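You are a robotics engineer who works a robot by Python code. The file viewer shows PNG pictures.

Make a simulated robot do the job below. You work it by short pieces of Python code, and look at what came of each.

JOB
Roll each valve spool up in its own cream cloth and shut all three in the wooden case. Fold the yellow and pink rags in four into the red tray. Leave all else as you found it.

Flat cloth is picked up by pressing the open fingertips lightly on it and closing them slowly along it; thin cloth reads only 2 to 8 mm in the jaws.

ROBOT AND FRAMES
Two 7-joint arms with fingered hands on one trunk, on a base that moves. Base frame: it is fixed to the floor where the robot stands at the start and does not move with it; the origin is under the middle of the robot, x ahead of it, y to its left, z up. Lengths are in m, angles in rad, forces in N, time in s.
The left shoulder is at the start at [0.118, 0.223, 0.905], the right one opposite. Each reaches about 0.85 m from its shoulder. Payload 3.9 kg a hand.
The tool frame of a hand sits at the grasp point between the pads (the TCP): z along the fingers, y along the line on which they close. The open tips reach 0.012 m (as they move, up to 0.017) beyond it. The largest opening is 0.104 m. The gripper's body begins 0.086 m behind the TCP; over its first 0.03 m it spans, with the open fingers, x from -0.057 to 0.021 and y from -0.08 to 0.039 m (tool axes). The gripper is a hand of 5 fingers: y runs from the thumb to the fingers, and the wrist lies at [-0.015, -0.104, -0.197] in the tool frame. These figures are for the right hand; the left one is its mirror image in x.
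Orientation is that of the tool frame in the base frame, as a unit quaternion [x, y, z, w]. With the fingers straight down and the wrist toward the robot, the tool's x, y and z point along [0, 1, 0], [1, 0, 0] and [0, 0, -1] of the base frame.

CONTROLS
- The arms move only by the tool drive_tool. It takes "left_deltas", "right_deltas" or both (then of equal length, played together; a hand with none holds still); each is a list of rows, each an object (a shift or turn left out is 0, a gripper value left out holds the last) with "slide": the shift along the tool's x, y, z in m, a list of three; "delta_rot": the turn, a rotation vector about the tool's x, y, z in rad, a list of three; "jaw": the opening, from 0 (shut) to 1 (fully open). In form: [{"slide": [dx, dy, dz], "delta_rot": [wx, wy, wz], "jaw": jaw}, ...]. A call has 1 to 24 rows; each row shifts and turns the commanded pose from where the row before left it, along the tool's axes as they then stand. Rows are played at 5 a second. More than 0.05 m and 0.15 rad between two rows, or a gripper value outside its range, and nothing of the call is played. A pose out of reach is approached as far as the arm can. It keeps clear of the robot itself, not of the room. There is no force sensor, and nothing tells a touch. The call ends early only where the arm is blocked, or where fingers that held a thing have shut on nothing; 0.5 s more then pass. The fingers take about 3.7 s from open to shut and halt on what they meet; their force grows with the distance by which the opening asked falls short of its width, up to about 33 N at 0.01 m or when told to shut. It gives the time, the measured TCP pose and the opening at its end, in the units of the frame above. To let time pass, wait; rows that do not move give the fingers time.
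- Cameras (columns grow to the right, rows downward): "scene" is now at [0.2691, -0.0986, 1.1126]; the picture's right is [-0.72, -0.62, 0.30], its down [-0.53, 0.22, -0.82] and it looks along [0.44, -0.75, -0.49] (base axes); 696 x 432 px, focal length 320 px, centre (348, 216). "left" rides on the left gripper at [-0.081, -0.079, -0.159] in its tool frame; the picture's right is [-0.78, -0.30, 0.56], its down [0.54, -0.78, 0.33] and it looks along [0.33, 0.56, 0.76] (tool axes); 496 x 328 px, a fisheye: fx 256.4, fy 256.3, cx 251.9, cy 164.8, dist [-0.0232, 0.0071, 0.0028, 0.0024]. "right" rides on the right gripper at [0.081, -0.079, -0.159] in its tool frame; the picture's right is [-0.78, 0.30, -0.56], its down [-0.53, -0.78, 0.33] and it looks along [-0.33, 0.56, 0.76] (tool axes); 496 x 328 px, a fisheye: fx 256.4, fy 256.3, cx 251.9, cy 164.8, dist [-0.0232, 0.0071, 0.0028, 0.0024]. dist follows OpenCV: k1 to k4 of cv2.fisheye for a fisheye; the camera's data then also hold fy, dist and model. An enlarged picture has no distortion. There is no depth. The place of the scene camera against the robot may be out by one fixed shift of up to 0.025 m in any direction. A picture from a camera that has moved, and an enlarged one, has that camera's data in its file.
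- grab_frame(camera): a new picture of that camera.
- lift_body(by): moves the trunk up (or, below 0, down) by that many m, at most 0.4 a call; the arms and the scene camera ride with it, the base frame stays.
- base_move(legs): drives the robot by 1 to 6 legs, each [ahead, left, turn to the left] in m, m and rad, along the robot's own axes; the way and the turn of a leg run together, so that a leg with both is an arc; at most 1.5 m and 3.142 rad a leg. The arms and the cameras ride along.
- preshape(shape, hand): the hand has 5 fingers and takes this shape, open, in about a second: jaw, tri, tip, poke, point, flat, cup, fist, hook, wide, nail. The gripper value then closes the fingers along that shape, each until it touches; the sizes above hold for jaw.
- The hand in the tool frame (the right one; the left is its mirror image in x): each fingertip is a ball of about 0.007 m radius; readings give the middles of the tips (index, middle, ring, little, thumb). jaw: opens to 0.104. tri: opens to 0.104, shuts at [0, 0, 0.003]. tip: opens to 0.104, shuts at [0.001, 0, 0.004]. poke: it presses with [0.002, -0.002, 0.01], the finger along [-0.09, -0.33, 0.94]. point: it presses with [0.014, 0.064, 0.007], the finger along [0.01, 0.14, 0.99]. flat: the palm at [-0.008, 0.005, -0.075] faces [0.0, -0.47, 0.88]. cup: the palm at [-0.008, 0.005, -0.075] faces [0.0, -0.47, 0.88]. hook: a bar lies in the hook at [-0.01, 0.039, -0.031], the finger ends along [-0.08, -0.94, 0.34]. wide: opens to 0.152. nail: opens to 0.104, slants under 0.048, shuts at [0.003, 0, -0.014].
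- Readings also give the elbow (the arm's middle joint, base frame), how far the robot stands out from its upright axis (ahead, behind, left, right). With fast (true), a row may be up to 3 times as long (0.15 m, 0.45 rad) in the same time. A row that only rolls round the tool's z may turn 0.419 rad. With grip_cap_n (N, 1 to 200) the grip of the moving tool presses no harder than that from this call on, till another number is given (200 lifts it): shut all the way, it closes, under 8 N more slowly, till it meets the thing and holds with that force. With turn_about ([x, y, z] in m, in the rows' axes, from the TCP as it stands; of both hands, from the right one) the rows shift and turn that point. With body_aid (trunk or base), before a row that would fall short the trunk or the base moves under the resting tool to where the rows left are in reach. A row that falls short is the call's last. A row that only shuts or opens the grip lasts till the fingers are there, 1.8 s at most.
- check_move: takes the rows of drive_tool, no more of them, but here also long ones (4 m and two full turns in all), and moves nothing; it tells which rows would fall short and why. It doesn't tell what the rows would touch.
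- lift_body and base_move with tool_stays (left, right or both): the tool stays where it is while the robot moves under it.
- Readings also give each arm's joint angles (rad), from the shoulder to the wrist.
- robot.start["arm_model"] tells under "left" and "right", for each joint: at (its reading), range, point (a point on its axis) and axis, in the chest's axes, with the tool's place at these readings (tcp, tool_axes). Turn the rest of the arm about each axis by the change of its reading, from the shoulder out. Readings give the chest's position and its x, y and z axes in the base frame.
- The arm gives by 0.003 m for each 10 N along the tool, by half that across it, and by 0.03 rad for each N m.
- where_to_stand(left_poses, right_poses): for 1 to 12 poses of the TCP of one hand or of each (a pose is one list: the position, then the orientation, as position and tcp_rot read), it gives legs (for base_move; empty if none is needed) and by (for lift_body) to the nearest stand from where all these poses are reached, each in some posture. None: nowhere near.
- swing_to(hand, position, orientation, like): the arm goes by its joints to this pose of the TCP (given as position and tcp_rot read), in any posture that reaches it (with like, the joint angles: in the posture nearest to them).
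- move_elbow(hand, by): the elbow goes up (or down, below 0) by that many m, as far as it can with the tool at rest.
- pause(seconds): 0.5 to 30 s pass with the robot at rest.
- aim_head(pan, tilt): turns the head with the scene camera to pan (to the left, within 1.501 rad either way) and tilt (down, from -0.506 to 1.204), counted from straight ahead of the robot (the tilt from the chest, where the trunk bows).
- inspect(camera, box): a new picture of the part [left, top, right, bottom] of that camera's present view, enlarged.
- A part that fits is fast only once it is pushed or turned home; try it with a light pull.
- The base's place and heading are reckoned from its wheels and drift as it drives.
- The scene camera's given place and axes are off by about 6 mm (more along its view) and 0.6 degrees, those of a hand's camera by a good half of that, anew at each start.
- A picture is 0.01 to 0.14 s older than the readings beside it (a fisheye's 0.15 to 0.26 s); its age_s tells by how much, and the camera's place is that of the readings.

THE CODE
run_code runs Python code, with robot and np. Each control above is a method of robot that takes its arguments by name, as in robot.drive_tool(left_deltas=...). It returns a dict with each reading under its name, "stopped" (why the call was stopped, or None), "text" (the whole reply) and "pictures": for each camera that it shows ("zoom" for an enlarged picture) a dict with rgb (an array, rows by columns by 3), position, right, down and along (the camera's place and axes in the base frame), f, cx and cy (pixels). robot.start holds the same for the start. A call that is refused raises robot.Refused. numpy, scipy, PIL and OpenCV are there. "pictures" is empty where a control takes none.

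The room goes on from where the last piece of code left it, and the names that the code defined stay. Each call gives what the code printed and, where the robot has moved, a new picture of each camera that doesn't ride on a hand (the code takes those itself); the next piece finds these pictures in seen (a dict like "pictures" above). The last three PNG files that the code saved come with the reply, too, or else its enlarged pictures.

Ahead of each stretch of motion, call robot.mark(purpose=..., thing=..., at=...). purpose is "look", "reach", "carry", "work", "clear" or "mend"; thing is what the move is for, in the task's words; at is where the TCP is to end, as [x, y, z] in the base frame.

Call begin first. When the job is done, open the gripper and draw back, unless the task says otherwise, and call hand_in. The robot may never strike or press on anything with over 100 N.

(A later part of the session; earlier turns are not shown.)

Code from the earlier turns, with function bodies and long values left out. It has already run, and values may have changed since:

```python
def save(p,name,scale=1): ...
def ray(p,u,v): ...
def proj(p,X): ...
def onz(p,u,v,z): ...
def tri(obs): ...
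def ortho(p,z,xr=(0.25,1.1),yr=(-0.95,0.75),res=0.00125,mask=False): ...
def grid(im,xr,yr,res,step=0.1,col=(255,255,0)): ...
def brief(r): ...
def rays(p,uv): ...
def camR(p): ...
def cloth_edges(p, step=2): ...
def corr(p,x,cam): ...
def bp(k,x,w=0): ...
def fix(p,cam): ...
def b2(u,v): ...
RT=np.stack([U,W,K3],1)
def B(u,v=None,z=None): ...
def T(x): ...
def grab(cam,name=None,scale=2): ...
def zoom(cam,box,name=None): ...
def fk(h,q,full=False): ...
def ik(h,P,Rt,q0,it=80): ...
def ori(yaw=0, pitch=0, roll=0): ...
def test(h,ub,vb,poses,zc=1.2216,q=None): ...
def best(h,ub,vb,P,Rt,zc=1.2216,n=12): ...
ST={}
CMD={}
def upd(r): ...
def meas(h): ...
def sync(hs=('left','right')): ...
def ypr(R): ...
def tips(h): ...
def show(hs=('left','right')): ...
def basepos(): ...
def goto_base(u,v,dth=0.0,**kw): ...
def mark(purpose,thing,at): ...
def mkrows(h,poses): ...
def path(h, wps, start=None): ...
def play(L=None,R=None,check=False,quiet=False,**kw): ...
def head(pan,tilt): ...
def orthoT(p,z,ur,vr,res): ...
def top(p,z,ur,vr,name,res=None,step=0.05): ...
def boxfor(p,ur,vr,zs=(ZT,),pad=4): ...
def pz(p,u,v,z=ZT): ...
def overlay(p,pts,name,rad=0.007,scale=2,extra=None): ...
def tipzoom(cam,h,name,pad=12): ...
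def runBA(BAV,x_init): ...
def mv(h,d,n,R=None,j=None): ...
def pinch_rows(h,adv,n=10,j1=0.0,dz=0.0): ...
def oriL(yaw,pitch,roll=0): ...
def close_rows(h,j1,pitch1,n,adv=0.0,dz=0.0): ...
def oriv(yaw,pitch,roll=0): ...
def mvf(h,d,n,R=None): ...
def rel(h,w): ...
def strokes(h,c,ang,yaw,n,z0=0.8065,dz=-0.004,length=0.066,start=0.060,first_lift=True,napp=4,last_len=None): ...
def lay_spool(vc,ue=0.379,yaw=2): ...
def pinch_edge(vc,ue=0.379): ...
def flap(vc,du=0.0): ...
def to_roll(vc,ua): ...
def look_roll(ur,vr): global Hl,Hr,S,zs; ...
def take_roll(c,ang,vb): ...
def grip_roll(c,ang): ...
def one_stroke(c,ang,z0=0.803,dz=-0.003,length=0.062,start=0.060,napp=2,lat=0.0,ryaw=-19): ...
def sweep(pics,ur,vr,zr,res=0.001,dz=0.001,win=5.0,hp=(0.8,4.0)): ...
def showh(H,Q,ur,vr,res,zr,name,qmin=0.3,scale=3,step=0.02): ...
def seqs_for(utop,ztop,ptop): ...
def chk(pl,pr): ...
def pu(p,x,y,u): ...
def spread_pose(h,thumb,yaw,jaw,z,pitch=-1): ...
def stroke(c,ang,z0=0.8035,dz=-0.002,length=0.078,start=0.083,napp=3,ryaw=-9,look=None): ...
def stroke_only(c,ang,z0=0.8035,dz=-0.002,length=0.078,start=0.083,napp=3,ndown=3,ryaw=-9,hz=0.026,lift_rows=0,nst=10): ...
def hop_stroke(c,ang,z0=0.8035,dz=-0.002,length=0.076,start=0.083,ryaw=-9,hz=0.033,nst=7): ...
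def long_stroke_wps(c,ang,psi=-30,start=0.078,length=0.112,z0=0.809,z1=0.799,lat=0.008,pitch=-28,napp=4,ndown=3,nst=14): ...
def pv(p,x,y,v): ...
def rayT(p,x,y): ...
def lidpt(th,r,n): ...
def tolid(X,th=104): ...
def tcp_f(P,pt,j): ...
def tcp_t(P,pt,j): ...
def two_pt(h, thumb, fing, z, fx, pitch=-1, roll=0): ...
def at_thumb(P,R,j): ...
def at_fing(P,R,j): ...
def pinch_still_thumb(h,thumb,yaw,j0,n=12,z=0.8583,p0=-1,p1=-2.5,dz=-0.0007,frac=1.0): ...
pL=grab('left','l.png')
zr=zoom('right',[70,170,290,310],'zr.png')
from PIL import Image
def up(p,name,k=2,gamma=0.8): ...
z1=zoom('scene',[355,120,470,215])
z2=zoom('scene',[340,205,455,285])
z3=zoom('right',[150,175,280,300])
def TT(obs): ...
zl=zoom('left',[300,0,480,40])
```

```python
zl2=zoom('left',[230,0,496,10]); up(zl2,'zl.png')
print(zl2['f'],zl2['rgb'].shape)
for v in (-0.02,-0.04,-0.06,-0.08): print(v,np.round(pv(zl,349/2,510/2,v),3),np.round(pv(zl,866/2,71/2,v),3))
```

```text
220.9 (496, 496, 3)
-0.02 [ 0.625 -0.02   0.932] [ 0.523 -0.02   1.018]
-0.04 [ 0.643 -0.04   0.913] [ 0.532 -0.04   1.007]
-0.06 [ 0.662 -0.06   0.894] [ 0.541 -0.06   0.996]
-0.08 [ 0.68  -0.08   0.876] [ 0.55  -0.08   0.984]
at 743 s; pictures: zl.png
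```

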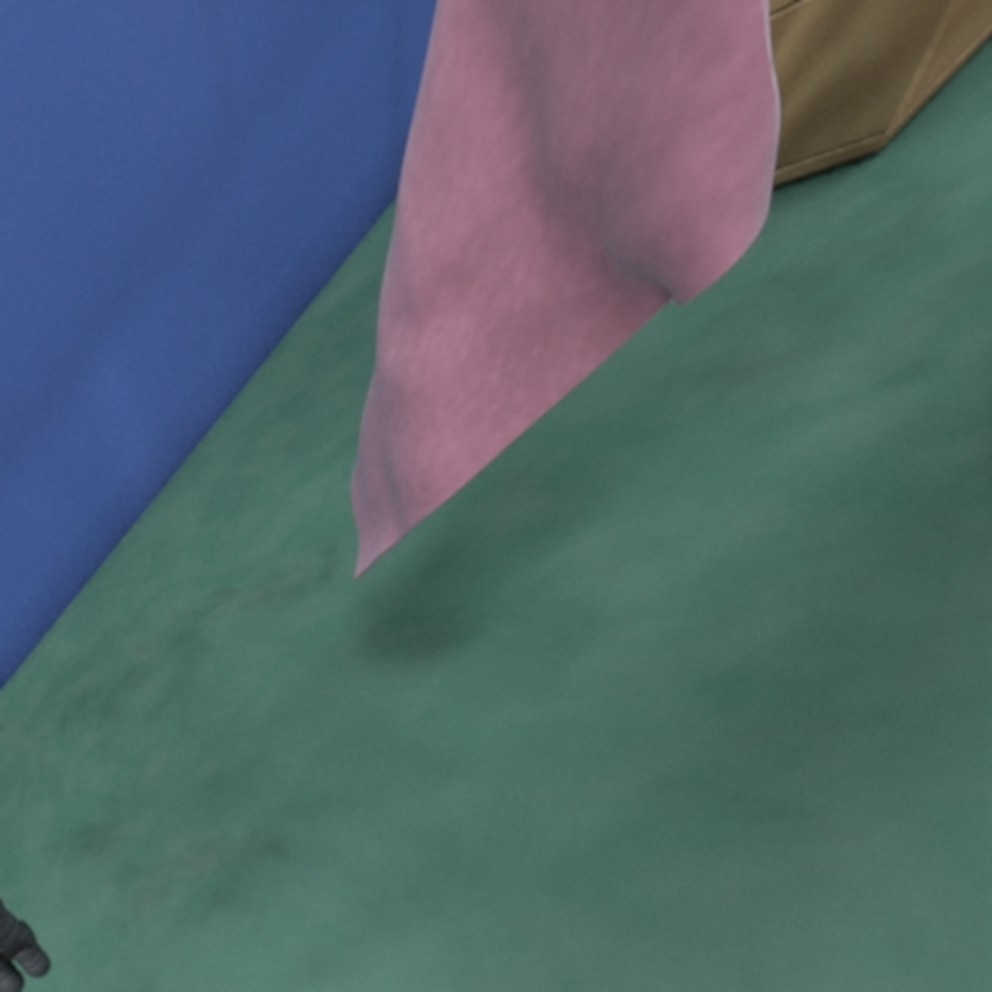

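```python
print('B',TT([(z2,575/2,452/2),(zr,222,245)]))
print('right hem',TT([(z1,910/2,700/2),(z3,680/2,615/2)]))
print(robot.start['arm_model']['left'])
for yaw in (90,105,120,135):
    for P in ((0.60,-0.11,1.21),(0.58,-0.06,1.21)):
        print('R',yaw,P,end=' ')
        pr=path('right',[(P,oriv(yaw,-10),0,16)])
        r=robot.check_move(right_deltas=mkrows('right',pr)); print([l for l in r['text'].split('\n') if 'fingertips at' not in l][:2])
for yaw in (0,20,40):
    for roll in (-60,-90):
        pl=path('left',[((0.55,0.10,1.03),ori(yaw,0,roll),0.5,14),((0.59,-0.03,1.03),ori(yaw,0,roll),0.5,8)])
        r=robot.check_move(left_deltas=mkrows('left',pl)); print('L',yaw,roll,[l for l in r['text'].split('\n') if 'fingertips at' not in l][:2])
```

```text
B (array([ 0.598, -0.086,  0.999]), [0.0038, 0.0038])
right hem (array([ 0.644, -0.172,  1.074]), [0.0019, 0.0019])
{'at': [2.69828, 0.12409, -1.38527, 1.09764, 1.55875, -1.78408, 0.98192], 'range': [[-1.15192, 2.96706], [-0.40143, 2.56563], [-2.56563, 2.56563], [0.03491, 2.51327], [-2.86234, 2.86234], [-2.00713, 2.00713], [-3.00197, 3.00197]], 'point': [[0.0382, 0.1554, -0.0002], [0.0382, 0.2249, -0.0003], [0.0799, 0.2372, 0.0878], [0.1748, 0.2464, 0.2973], [0.1921, 0.1791, 0.3676], [0.2107, 0.0124, 0.4865], [0.2582, 0.0122, 0.4588]], 'axis': [[-0.0008, -1.0, 0.0019], [-0.9042, 0.0015, 0.4272], [-0.424, -0.1251, -0.897], [0.8983, -0.1845, -0.3988], [-0.0903, 0.8107, -0.5785], [-0.4192, -0.5579, -0.7163], [-0.8638, 0.0022, 0.5038]], 'slides': [False, False, False, False, False, False, False], 'tcp': [0.3833, -0.0032, 0.345], 'tool_axes': [[0.0004, 1.0, -0.0036], [0.9222, 0.001, 0.3867], [0.3867, -0.0034, -0.9222]]}
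R 90 (0.6, -0.11, 1.21) ['every row is in reach']
R 90 (0.58, -0.06, 1.21) ['every row is in reach']
R 105 (0.6, -0.11, 1.21) ['every row is in reach']
R 105 (0.58, -0.06, 1.21) ['every row is in reach']
R 120 (0.6, -0.11, 1.21) ['every row is in reach']
R 120 (0.58, -0.06, 1.21) ['every row is in reach']
R 135 (0.6, -0.11, 1.21) ['every row is in reach']
R 135 (0.58, -0.06, 1.21) ['every row is in reach']
L 0 -60 ['every row is in reach']
L 0 -90 ['every row is in reach']
L 20 -60 ['every row is in reach']
L 20 -90 ['every row is in reach']
L 40 -60 ['every row is in reach']
L 40 -90 ['every row is in reach']
at 743 s; pictures: scene
```

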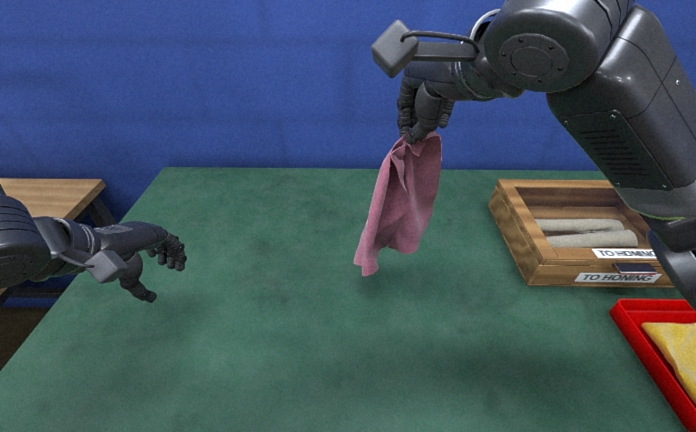

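```python
mark('reach','side corner of the pink rag',(0.58,0.10,1.04))
pr=path('right',[((0.585,-0.13,1.21),ori(100,-15),0,16)])
pl=path('left',[((0.575,0.11,1.04),ori(10,0,-80),0.5,16)])
if chk(pl,pr): play(L=pl,R=pr)
S=grab('scene','s.png'); pL=grab('left','l.png'); pR=grab('right','r.png')
```

```text
every row is in reach
left P [0.5752 0.1096 1.04  ] ypr [  9.9   0.1 -80.1] gap 0.0513 dev [ 0.2 -0.4  0. ] [-0.1  0.1 -0.1] q [0.335, 1.059, -0.623, 2.063, 1.19, -0.161, 1.3] elbow [0.2  0.47 1.06]
right P [ 0.5849 -0.1306  1.2106] ypr [100.2 -15.   -0.1] gap 0.0055 dev [-0.1 -0.6  0.6] [ 0.  -0.1  0.1] q [1.34, 0.436, -0.545, 1.365, 1.85, -1.801, -0.723] elbow [ 0.43 -0.38  1.17]
t 747.3 stopped None
at 749 s; pictures: scene, s.png, l.png, r.png
```

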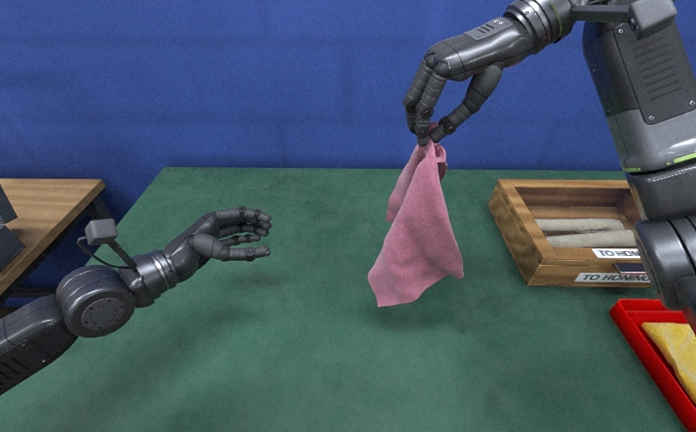

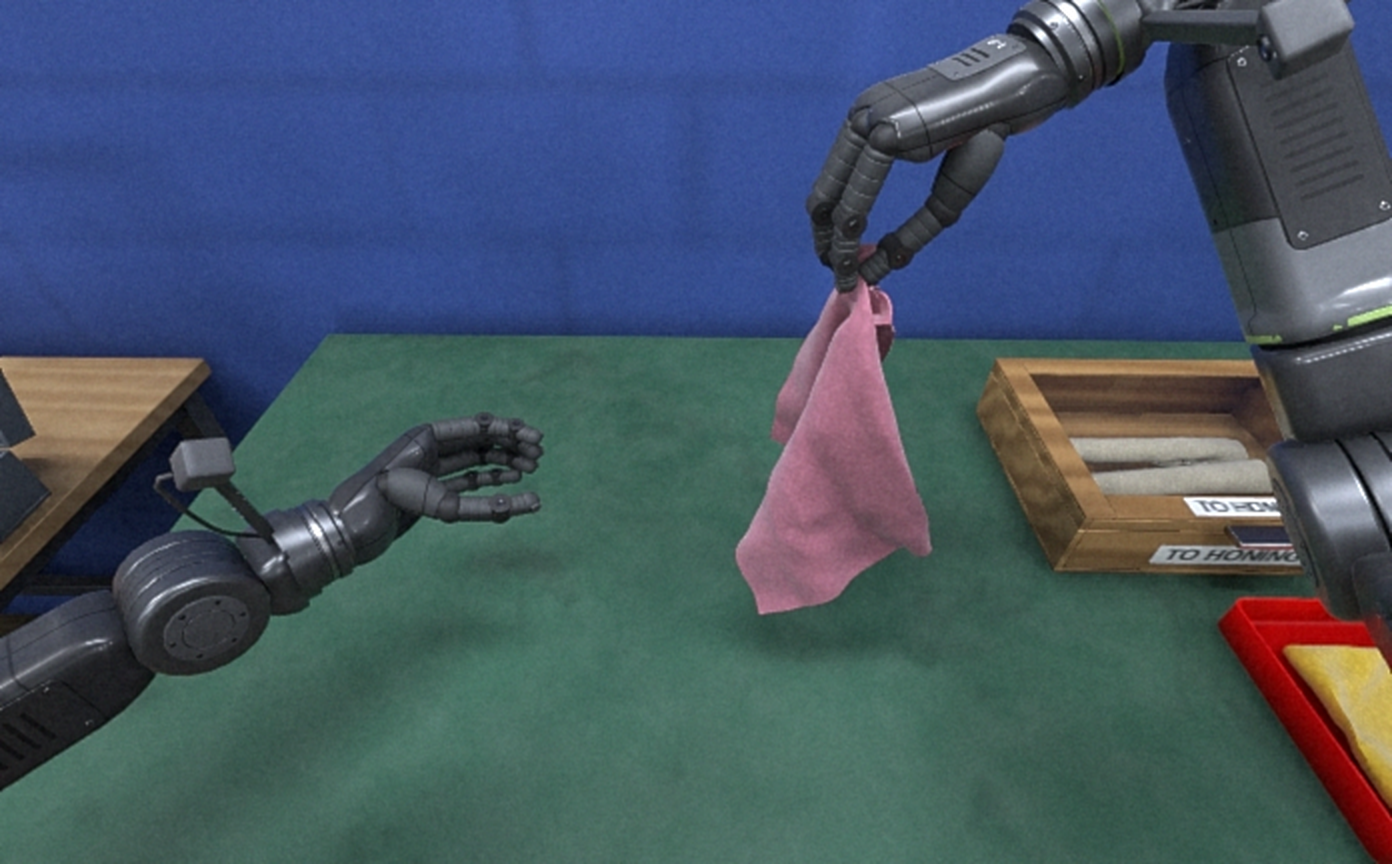

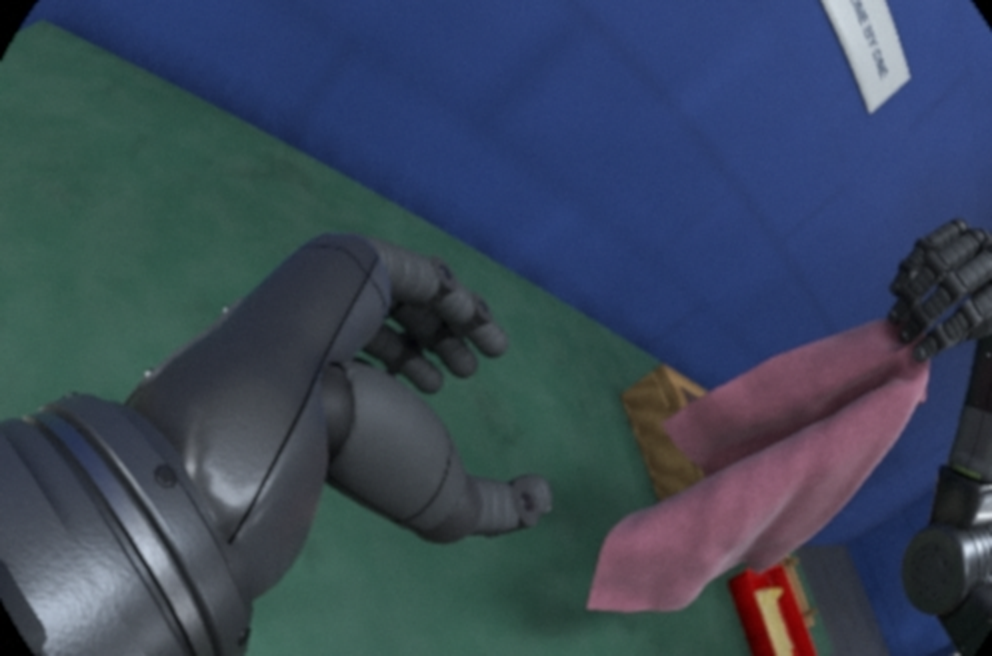

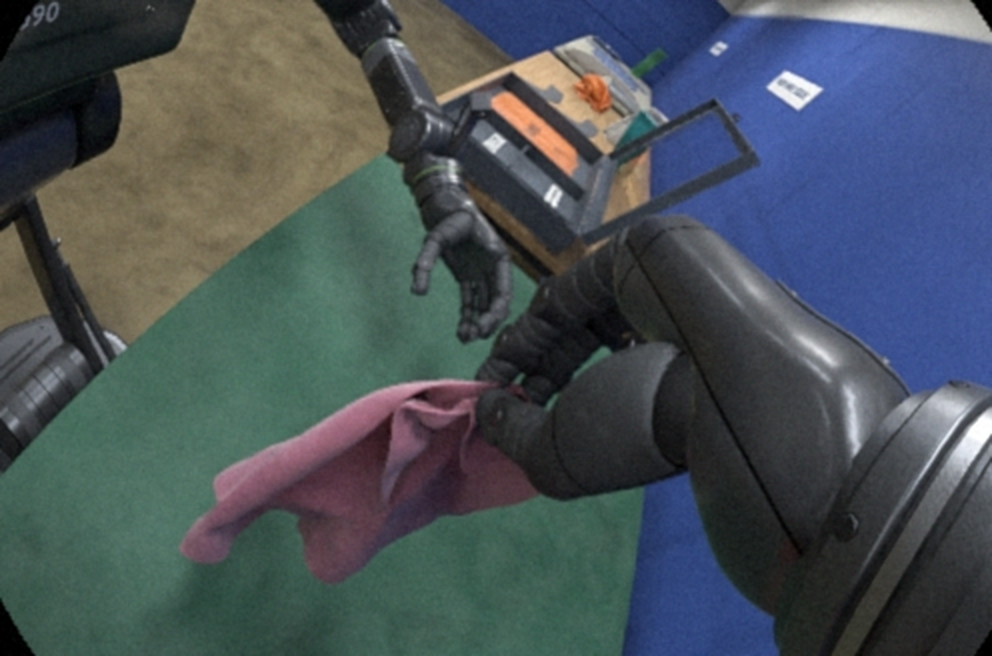

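```python
z1=zoom('scene',[350,150,470,260]); up(z1,'z1.png')
z2=zoom('left',[300,160,420,280]); up(z2,'z2.png')
```

```text
at 750 s; pictures: z1.png, z2.png
```

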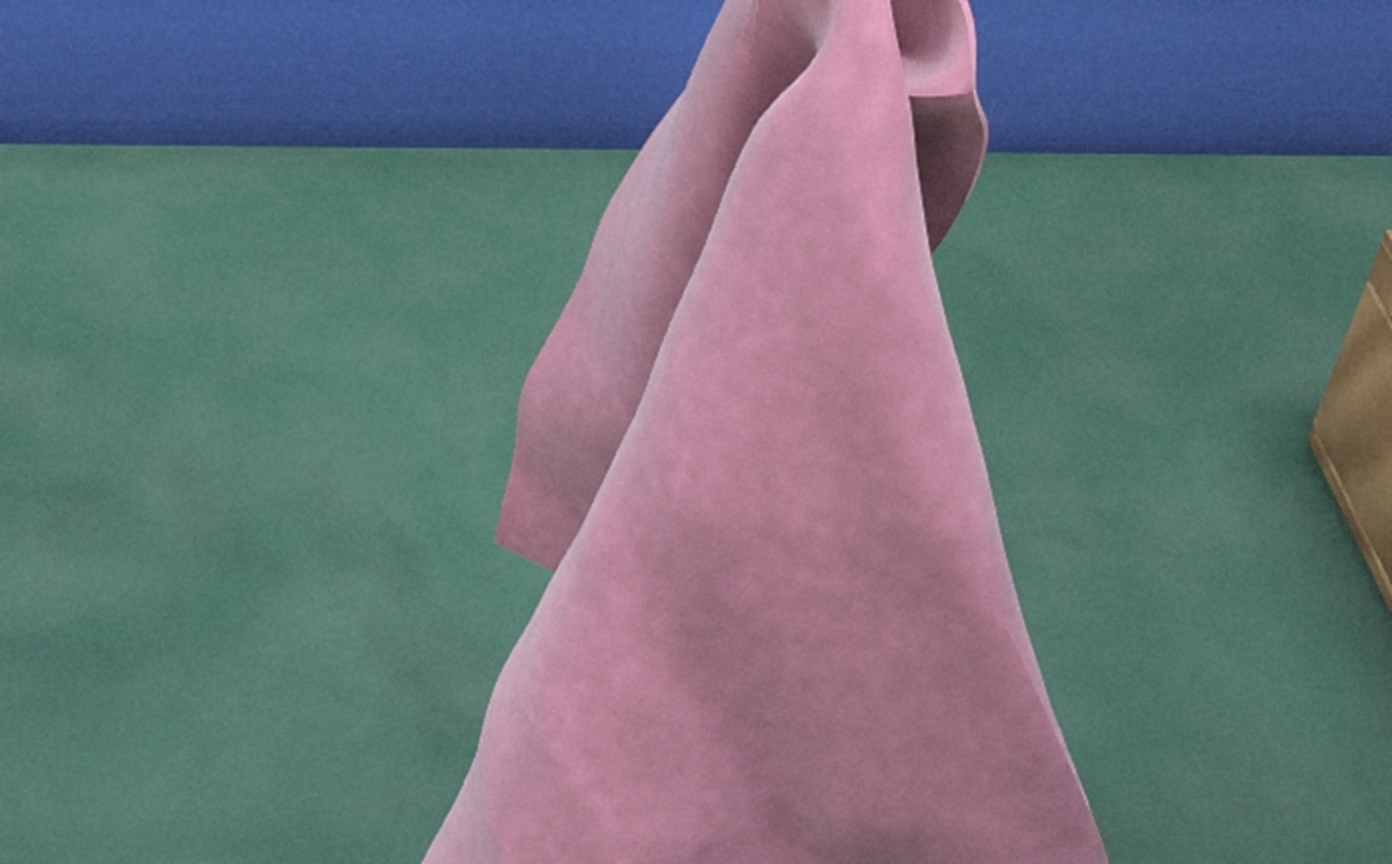

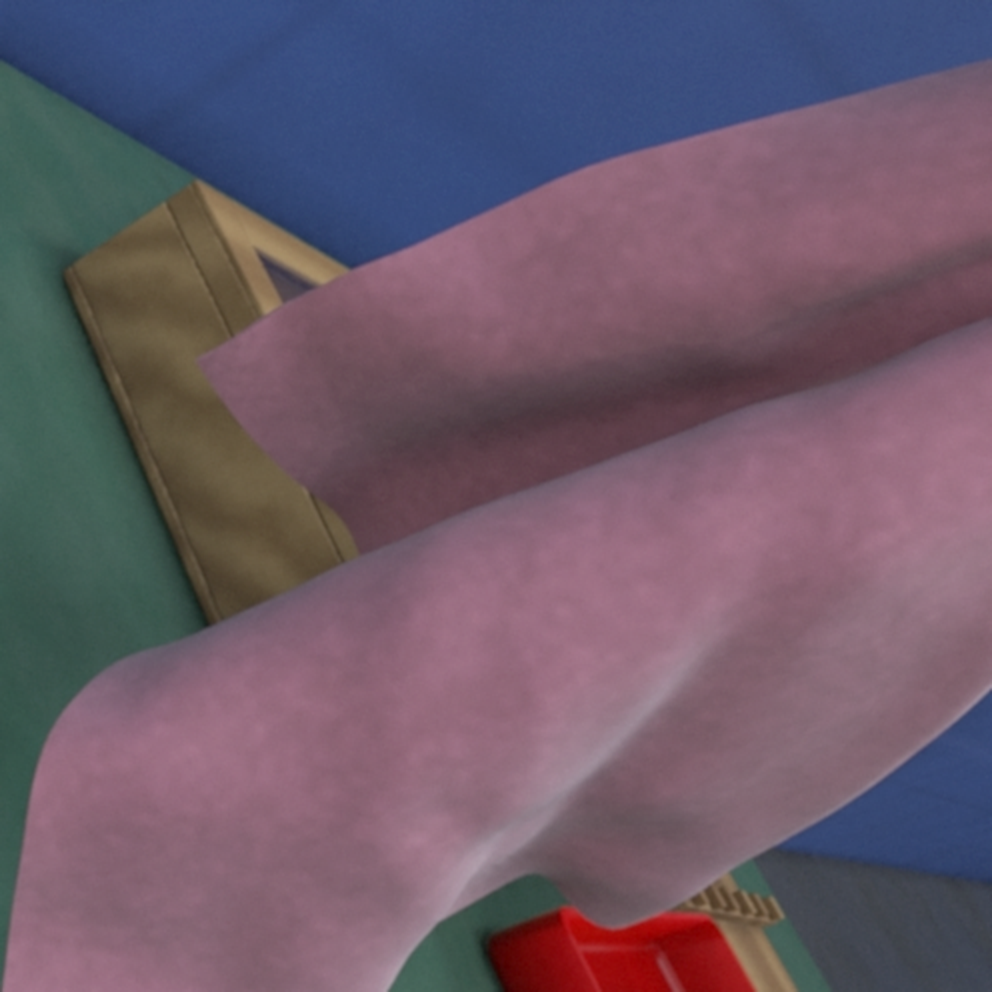

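```python
Dp,e=TT([(z1,495/2,542/2),(z2,199/2,358/2)]); print('D',Dp,e)
def poly_tri(pa,pts,pb,poly,k=2):
    # for each point in picture a, find the best matching point on a polyline in picture b
    poly=np.array(poly,float); dense=np.vstack([np.linspace(poly[i],poly[i+1],40) for i in range(len(poly)-1)])
    out=[]
    for x,y in pts:
        res=[tri([(pa,x/k,y/k),(pb,q[0]/k,q[1]/k)]) for q in dense]
        i=int(np.argmin([sum(r[1]) for r in res])); out.append(T(res[i][0])); print((x,y),np.round(out[-1],3),res[i][1],np.round(dense[i]))
    return np.array(out)
print('hem DA'); poly_tri(z1,[(512,465),(520,395),(575,290),(610,195),(680,100)],z2,[(199,358),(275,310),(350,270),(420,243),(580,170),(700,135),(990,60)])
print('hem DC'); poly_tri(z1,[(525,556),(553,570)],z2,[(199,358),(255,440),(305,487),(345,525),(358,553)])
print('C',TT([(S,759/2,613/2),(pL,587/2,608/2)]))
print('fold',TT([(S,737/2,552/2),(pL,610/2,527/2)]))
print(ST['left_fingertips'])
```

```text
D [ 0.645 -0.089  1.019] [0.0012, 0.0012]
hem DA
(512, 465) [ 0.645 -0.091  1.044] [0.0001, 0.0001] [287. 304.]
(520, 395) [ 0.643 -0.09   1.065] [0.0, 0.0] [370. 262.]
(575, 290) [ 0.642 -0.099  1.094] [0.0001, 0.0001] [498. 207.]
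(610, 195) [ 0.64  -0.104  1.119] [0.0001, 0.0001] [614. 160.]
(680, 100) [ 0.638 -0.114  1.143] [0.0001, 0.0001] [745. 123.]
hem DC
(525, 556) [ 0.645 -0.096  1.016] [0.0, 0.0] [203. 364.]
(553, 570) [ 0.643 -0.102  1.014] [0.0, 0.0] [216. 383.]
C (array([ 0.535, -0.081,  0.913]), [0.0003, 0.0003])
fold (array([ 0.574, -0.062,  0.959]), [0.0072, 0.0072])
[[-0.006, 0.0338, 0.0036], [0.0105, 0.0325, 0.0043], [0.0281, 0.0331, 0.0004], [0.0426, 0.0353, -0.0123], [-0.0013, -0.0336, 0.003]]
at 750 s; pictures: none, as the robot has not moved
```

```python
def line_dir(pa,a0,a1,pb,b0,b1,k=2):
    na=np.cross(ray(pa,a0[0]/k,a0[1]/k)[1],ray(pa,a1[0]/k,a1[1]/k)[1]); nb=np.cross(ray(pb,b0[0]/k,b0[1]/k)[1],ray(pb,b1[0]/k,b1[1]/k)[1])
    na/=np.linalg.norm(na); nb/=np.linalg.norm(nb); d=np.cross(na,nb); s=np.linalg.norm(d)
    return np.round(RT.T@d/s,2),round(np.degrees(np.arcsin(s)),1)
print(line_dir(z1,(495,542),(553,570),z2,(199,358),(255,440)))
for x,y in [(255,440),(305,487),(345,525),(358,553)]:
    print([np.round(pz(z2,x/2,y/2,z),3) for z in (1.022,1.016,1.01)])
for x,y in [(525,556),(553,570)]:
    print([np.round(pz(z1,x/2,y/2,z),3) for z in (1.022,1.016,1.01)])
```

```text
(array([-0.39, -0.9 , -0.22]), np.float64(29.5))
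[array([ 0.619, -0.09 ,  1.022]), array([ 0.626, -0.106,  1.016]), array([ 0.634, -0.121,  1.01 ])]
[array([ 0.611, -0.106,  1.022]), array([ 0.617, -0.123,  1.016]), array([ 0.624, -0.139,  1.01 ])]
[array([ 0.604, -0.119,  1.022]), array([ 0.61 , -0.136,  1.016]), array([ 0.616, -0.153,  1.01 ])]
[array([ 0.596, -0.119,  1.022]), array([ 0.602, -0.136,  1.016]), array([ 0.608, -0.153,  1.01 ])]
[array([ 0.639, -0.095,  1.022]), array([ 0.645, -0.096,  1.016]), array([ 0.652, -0.097,  1.01 ])]
[array([ 0.634, -0.101,  1.022]), array([ 0.641, -0.102,  1.016]), array([ 0.647, -0.103,  1.01 ])]
at 750 s; pictures: none, as the robot has not moved
```

```python
G=np.array([0.637,-0.107,1.036]); Rg=ori(-8,0,-85)
mark('reach','side corner of the pink rag',G)
pl=path('left',[((0.643,-0.035,1.038),ori(-6,0,-85),0.38,9),(G,Rg,0.34,6)])
r=play(L=pl,check=True)
if 'every row' in r['text']: play(L=pl)
z1=zoom('scene',[330,160,450,270]); up(z1,'z1.png')
z2=zoom('left',[190,150,330,290]); up(z2,'z2.png')
```

```text
left rows 15 max step 0.024 rot 0.046
every row is in reach
left fingertips at the last pose, as now bent (base frame): [[0.679, -0.021, 1.041], [0.679, -0.019, 1.024], [0.679, -0.014, 1.008], [0.681, -0.001, 0.995], [0.612, -0.019, 1.035]]
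left P [ 0.6373 -0.1069  1.0351] ypr [ -8.    0.1 -85.1] gap 0.0362 dev [ 0.3  0.1 -0.9] [-0.1  0.1  0. ] q [0.778, 0.447, -0.972, 1.573, 1.684, -0.298, 0.698] elbow [0.35 0.32 1.01]
t 753.7 stopped None
at 754 s; pictures: scene, z1.png, z2.png
```

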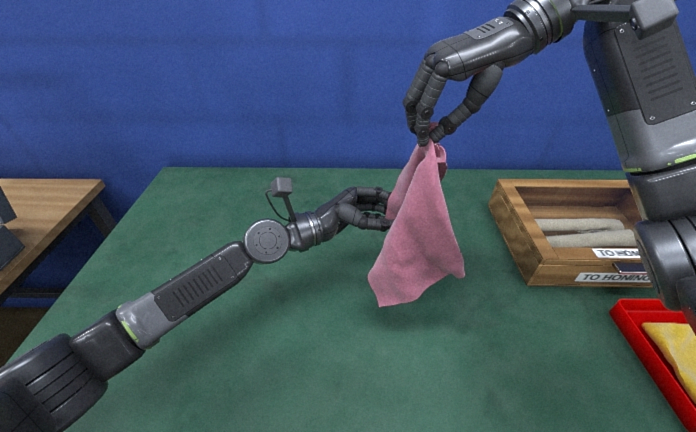

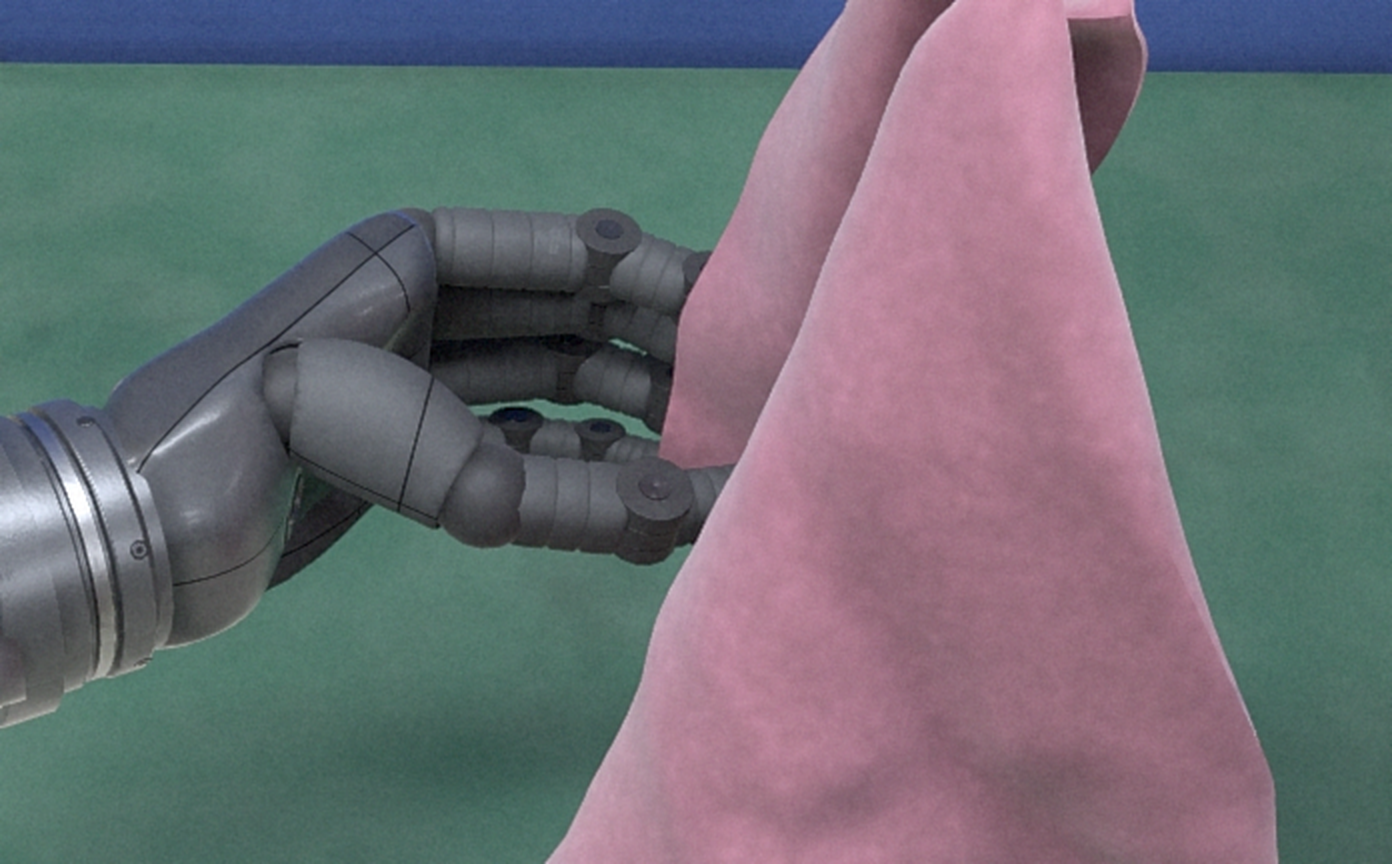

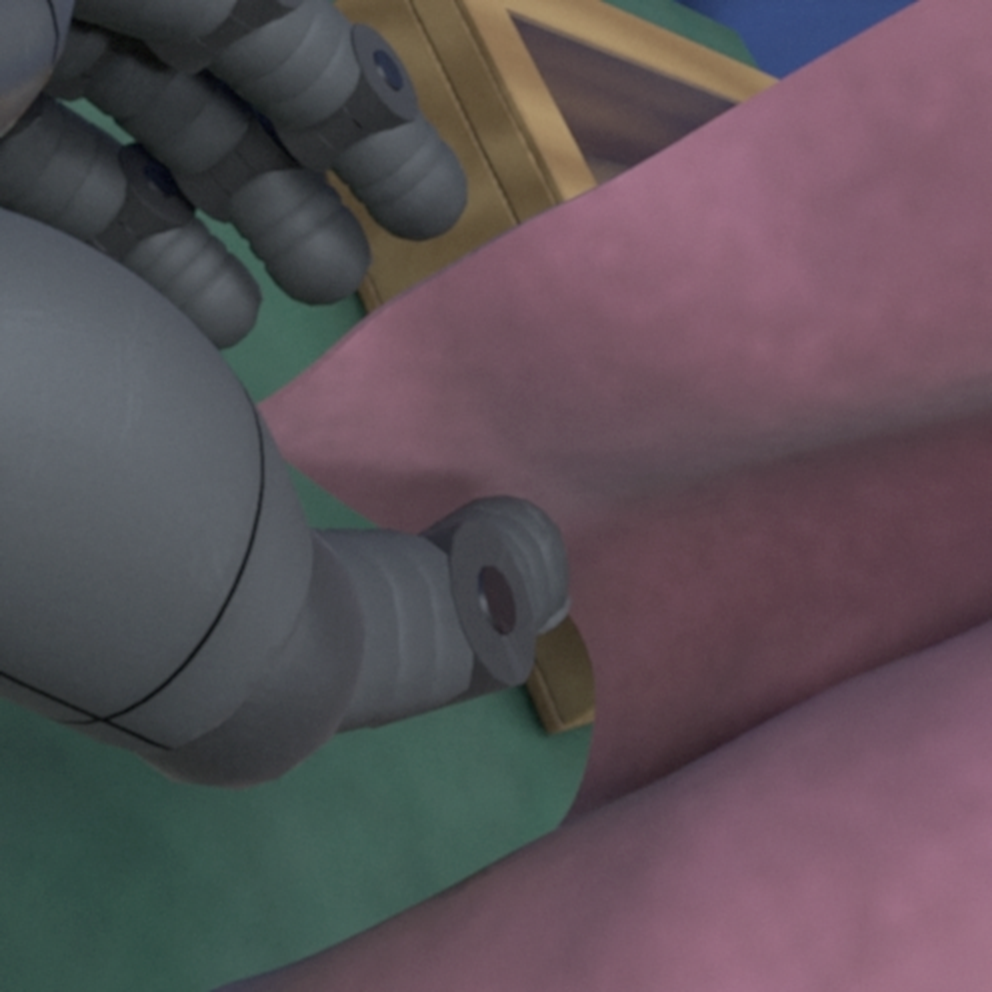

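```python
P,R=CMD['left']
play(L=[(P,R,j) for j in np.linspace(0.28,0,6)]+[(P,R,0)]*2,grip_cap_n=20)
z1=zoom('scene',[330,160,450,270]); up(z1,'z1.png',1)
z2=zoom('left',[190,150,330,290]); up(z2,'z2.png')
```

```text
left P [ 0.6373 -0.107   1.0352] ypr [ -8.    0.1 -85.1] gap 0.0 dev [ 0.3 -0.  -0.8] [-0.1  0.1  0. ] q [0.778, 0.447, -0.97, 1.573, 1.684, -0.298, 0.698] elbow [0.35 0.32 1.01]
t 757.9 stopped None
at 758 s; pictures: scene, z1.png, z2.png
```

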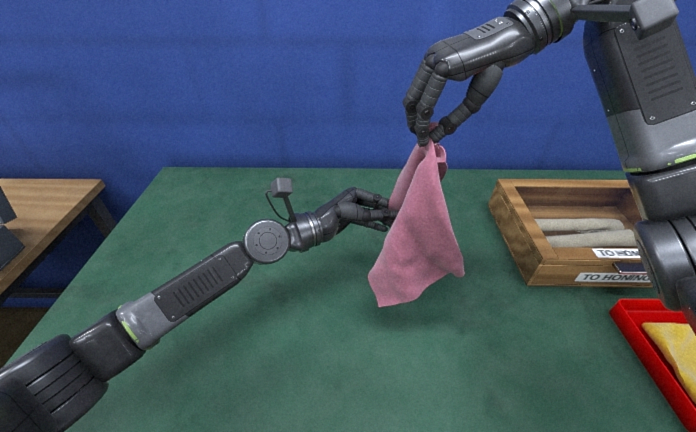

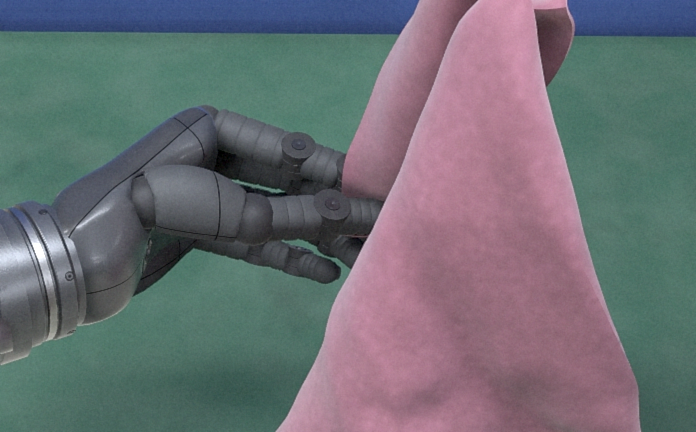

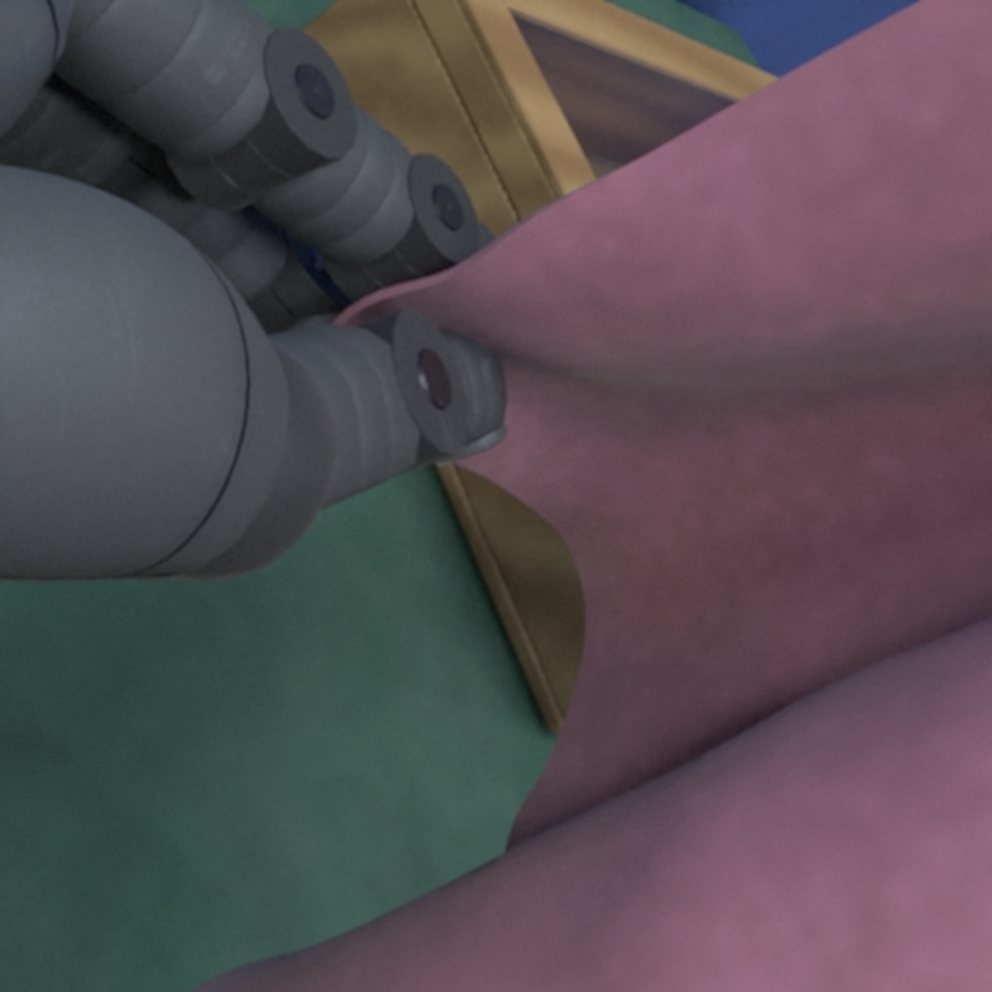

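```python
mark('work','pink rag: hang it from the cleanly pinched corner',(0.60,0.01,1.22))
pl=path('left',[((0.635,-0.05,1.085),ori(-8,0,-65),0,7),((0.60,0.01,1.22),ori(-5,0,-5),0,11)])
pr=path('right',[((0.585,-0.14,1.20),ori(100,-15),0,7),((0.585,-0.135,1.15),ori(100,-15),0,11)])
print(np.round([np.linalg.norm(a[0]-b[0]) for a,b in zip(pl,pr)],3))
if chk(pl,pr): play(L=pl,R=pr)
S=grab('scene','s.png'); pL=grab('left','l.png')
```

```text
[0.182 0.178 0.173 0.167 0.163 0.158 0.154 0.149 0.141 0.135 0.13  0.13
 0.133 0.139 0.147 0.154 0.16  0.162]
every row is in reach
left P [0.6002 0.01   1.22  ] ypr [-5.1 -0.  -4.9] gap 0.0 dev [ 0.2 -0.   0. ] [ 0.1 -0.  -0.1] q [1.831, 0.463, -1.255, 1.742, 1.288, -1.635, 1.175] elbow [0.42 0.32 1.3 ]
right P [ 0.5849 -0.1353  1.1501] ypr [100.1 -15.    0. ] gap 0.0055 dev [-0.1 -0.3  0.1] [0.  0.  0.1] q [1.196, 0.476, -0.545, 1.447, 1.813, -1.747, -0.791] elbow [ 0.42 -0.39  1.12]
t 763.1 stopped None
at 764 s; pictures: scene, s.png, l.png
```

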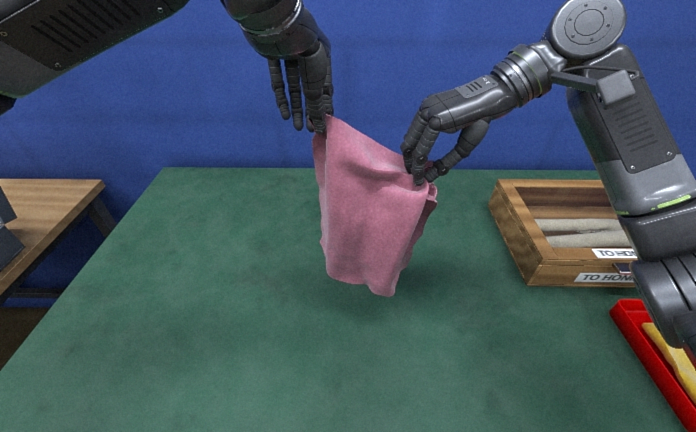

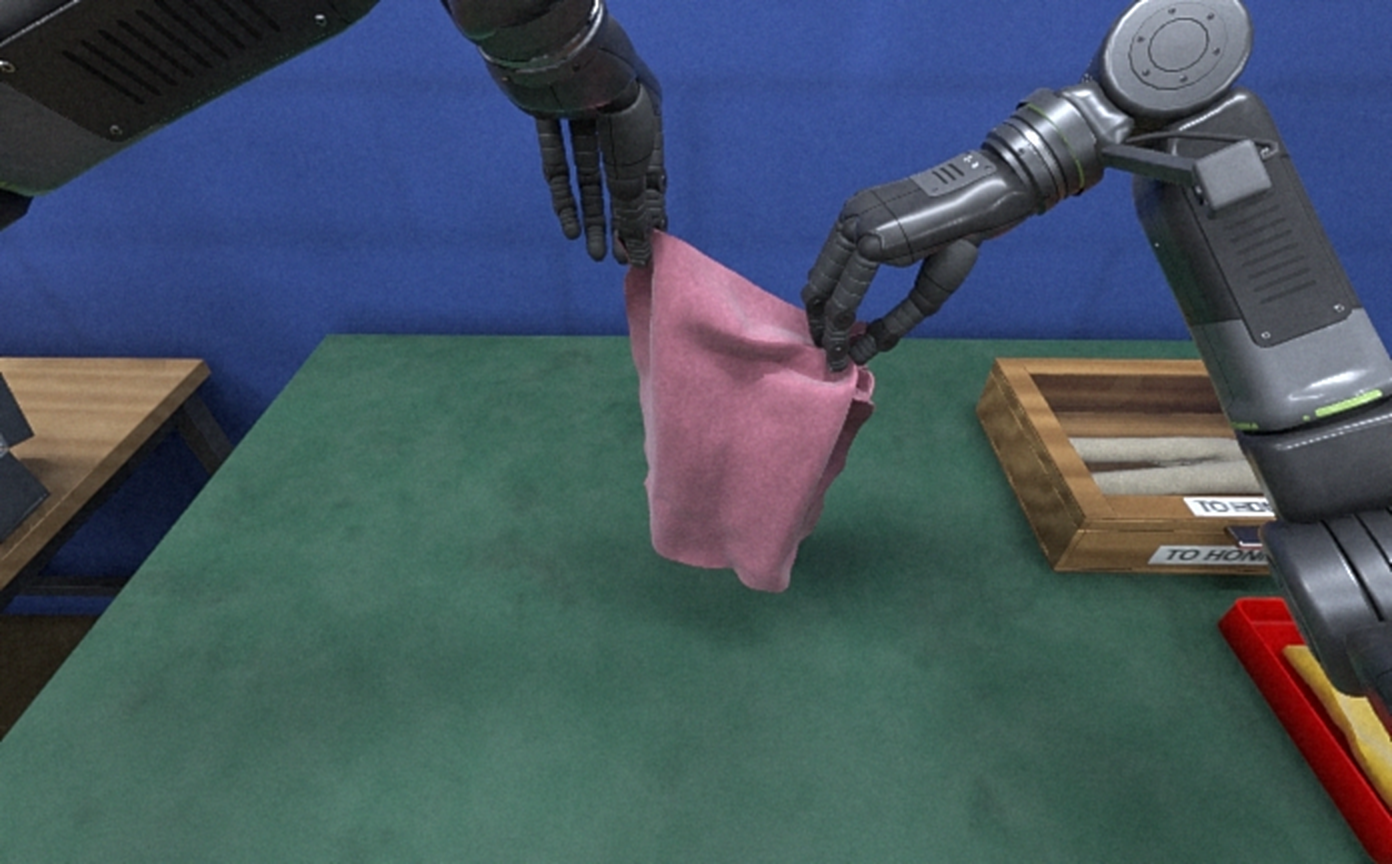

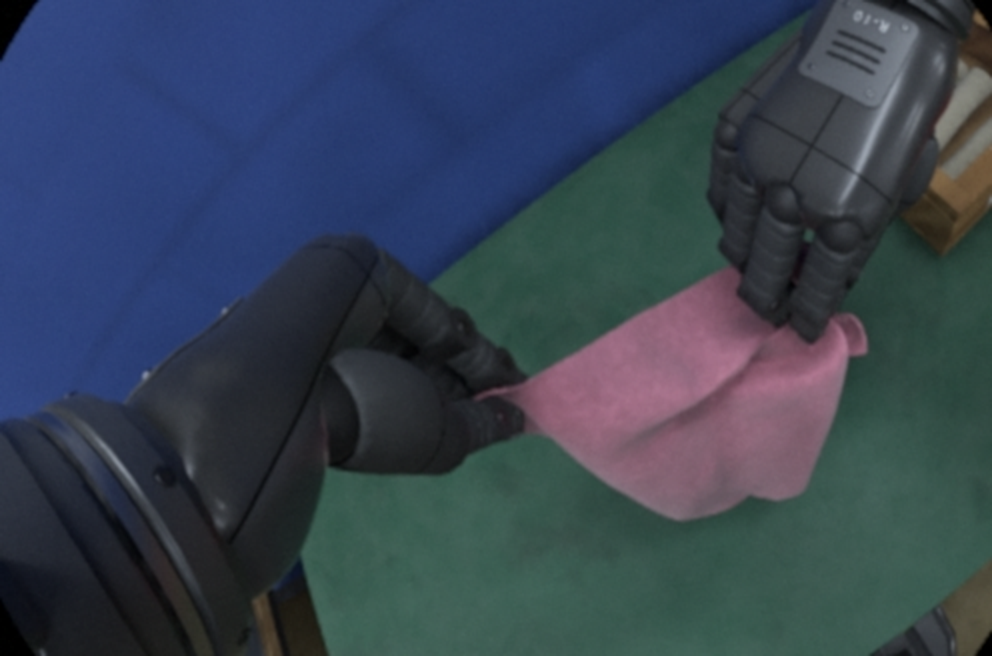

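```python
mark('reach','the pink rag\'s other top corner',(0.585,-0.18,1.04))
P,R=CMD['right']
pr=path('right',[(P,R,0.3,4),((0.585,-0.19,1.155),ori(75,-10,15),0.45,6),((0.585,-0.18,1.04),ori(-5,0,80),0.5,14)])
r=play(R=pr,check=True)
if 'every row' in r['text']: play(R=pr)
S=grab('scene','s.png'); pR=grab('right','r.png'); pL=grab('left','l.png')
```

```text
right rows 24 max step 0.013 rot 0.162
every row is in reach
right fingertips at the last pose, as now bent (base frame): [[0.616, -0.091, 1.045], [0.614, -0.095, 1.029], [0.61, -0.101, 1.014], [0.613, -0.115, 1.001], [0.605, -0.096, 1.042]]
right rows 24 max step 0.013 rot 0.162
Traceback (most recent call last):
  File "code210", line 5, in <module>
    if 'every row' in r['text']: play(R=pr)
                                 ~~~~^^^^^^
  File "code14", line 53, in play
    if not check and not kw.get('fast') and (ms>0.05 or mr>0.15): raise Exception('too fast')
                                                                  ^^^^^^^^^^^^^^^^^^^^^^^^^^^
Exception: too fast
at 764 s; pictures: scene
```

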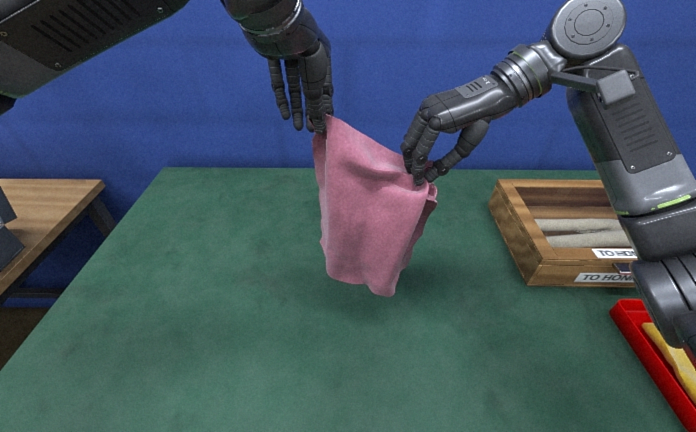

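```python
P,R=CMD['right']
pr=path('right',[(P,R,0.32,5),((0.585,-0.19,1.16),ori(75,-10,15),0.45,7),((0.585,-0.18,1.04),ori(-5,0,80),0.5,16)])
play(R=pr)
S=grab('scene','s.png'); pR=grab('right','r.png'); pL=grab('left','l.png')
```

```text
right P [ 0.5848 -0.1802  1.0406] ypr [-4.8 -0.1 79.8] gap 0.0499 dev [-0.2 -0.2  0.6] [-0.2 -0.1  0.2] q [0.175, 0.799, -0.237, 1.97, 1.602, -0.541, 0.73] elbow [ 0.19 -0.49  1.  ]
t 772.8 stopped None
at 774 s; pictures: scene, s.png, r.png, l.png
```

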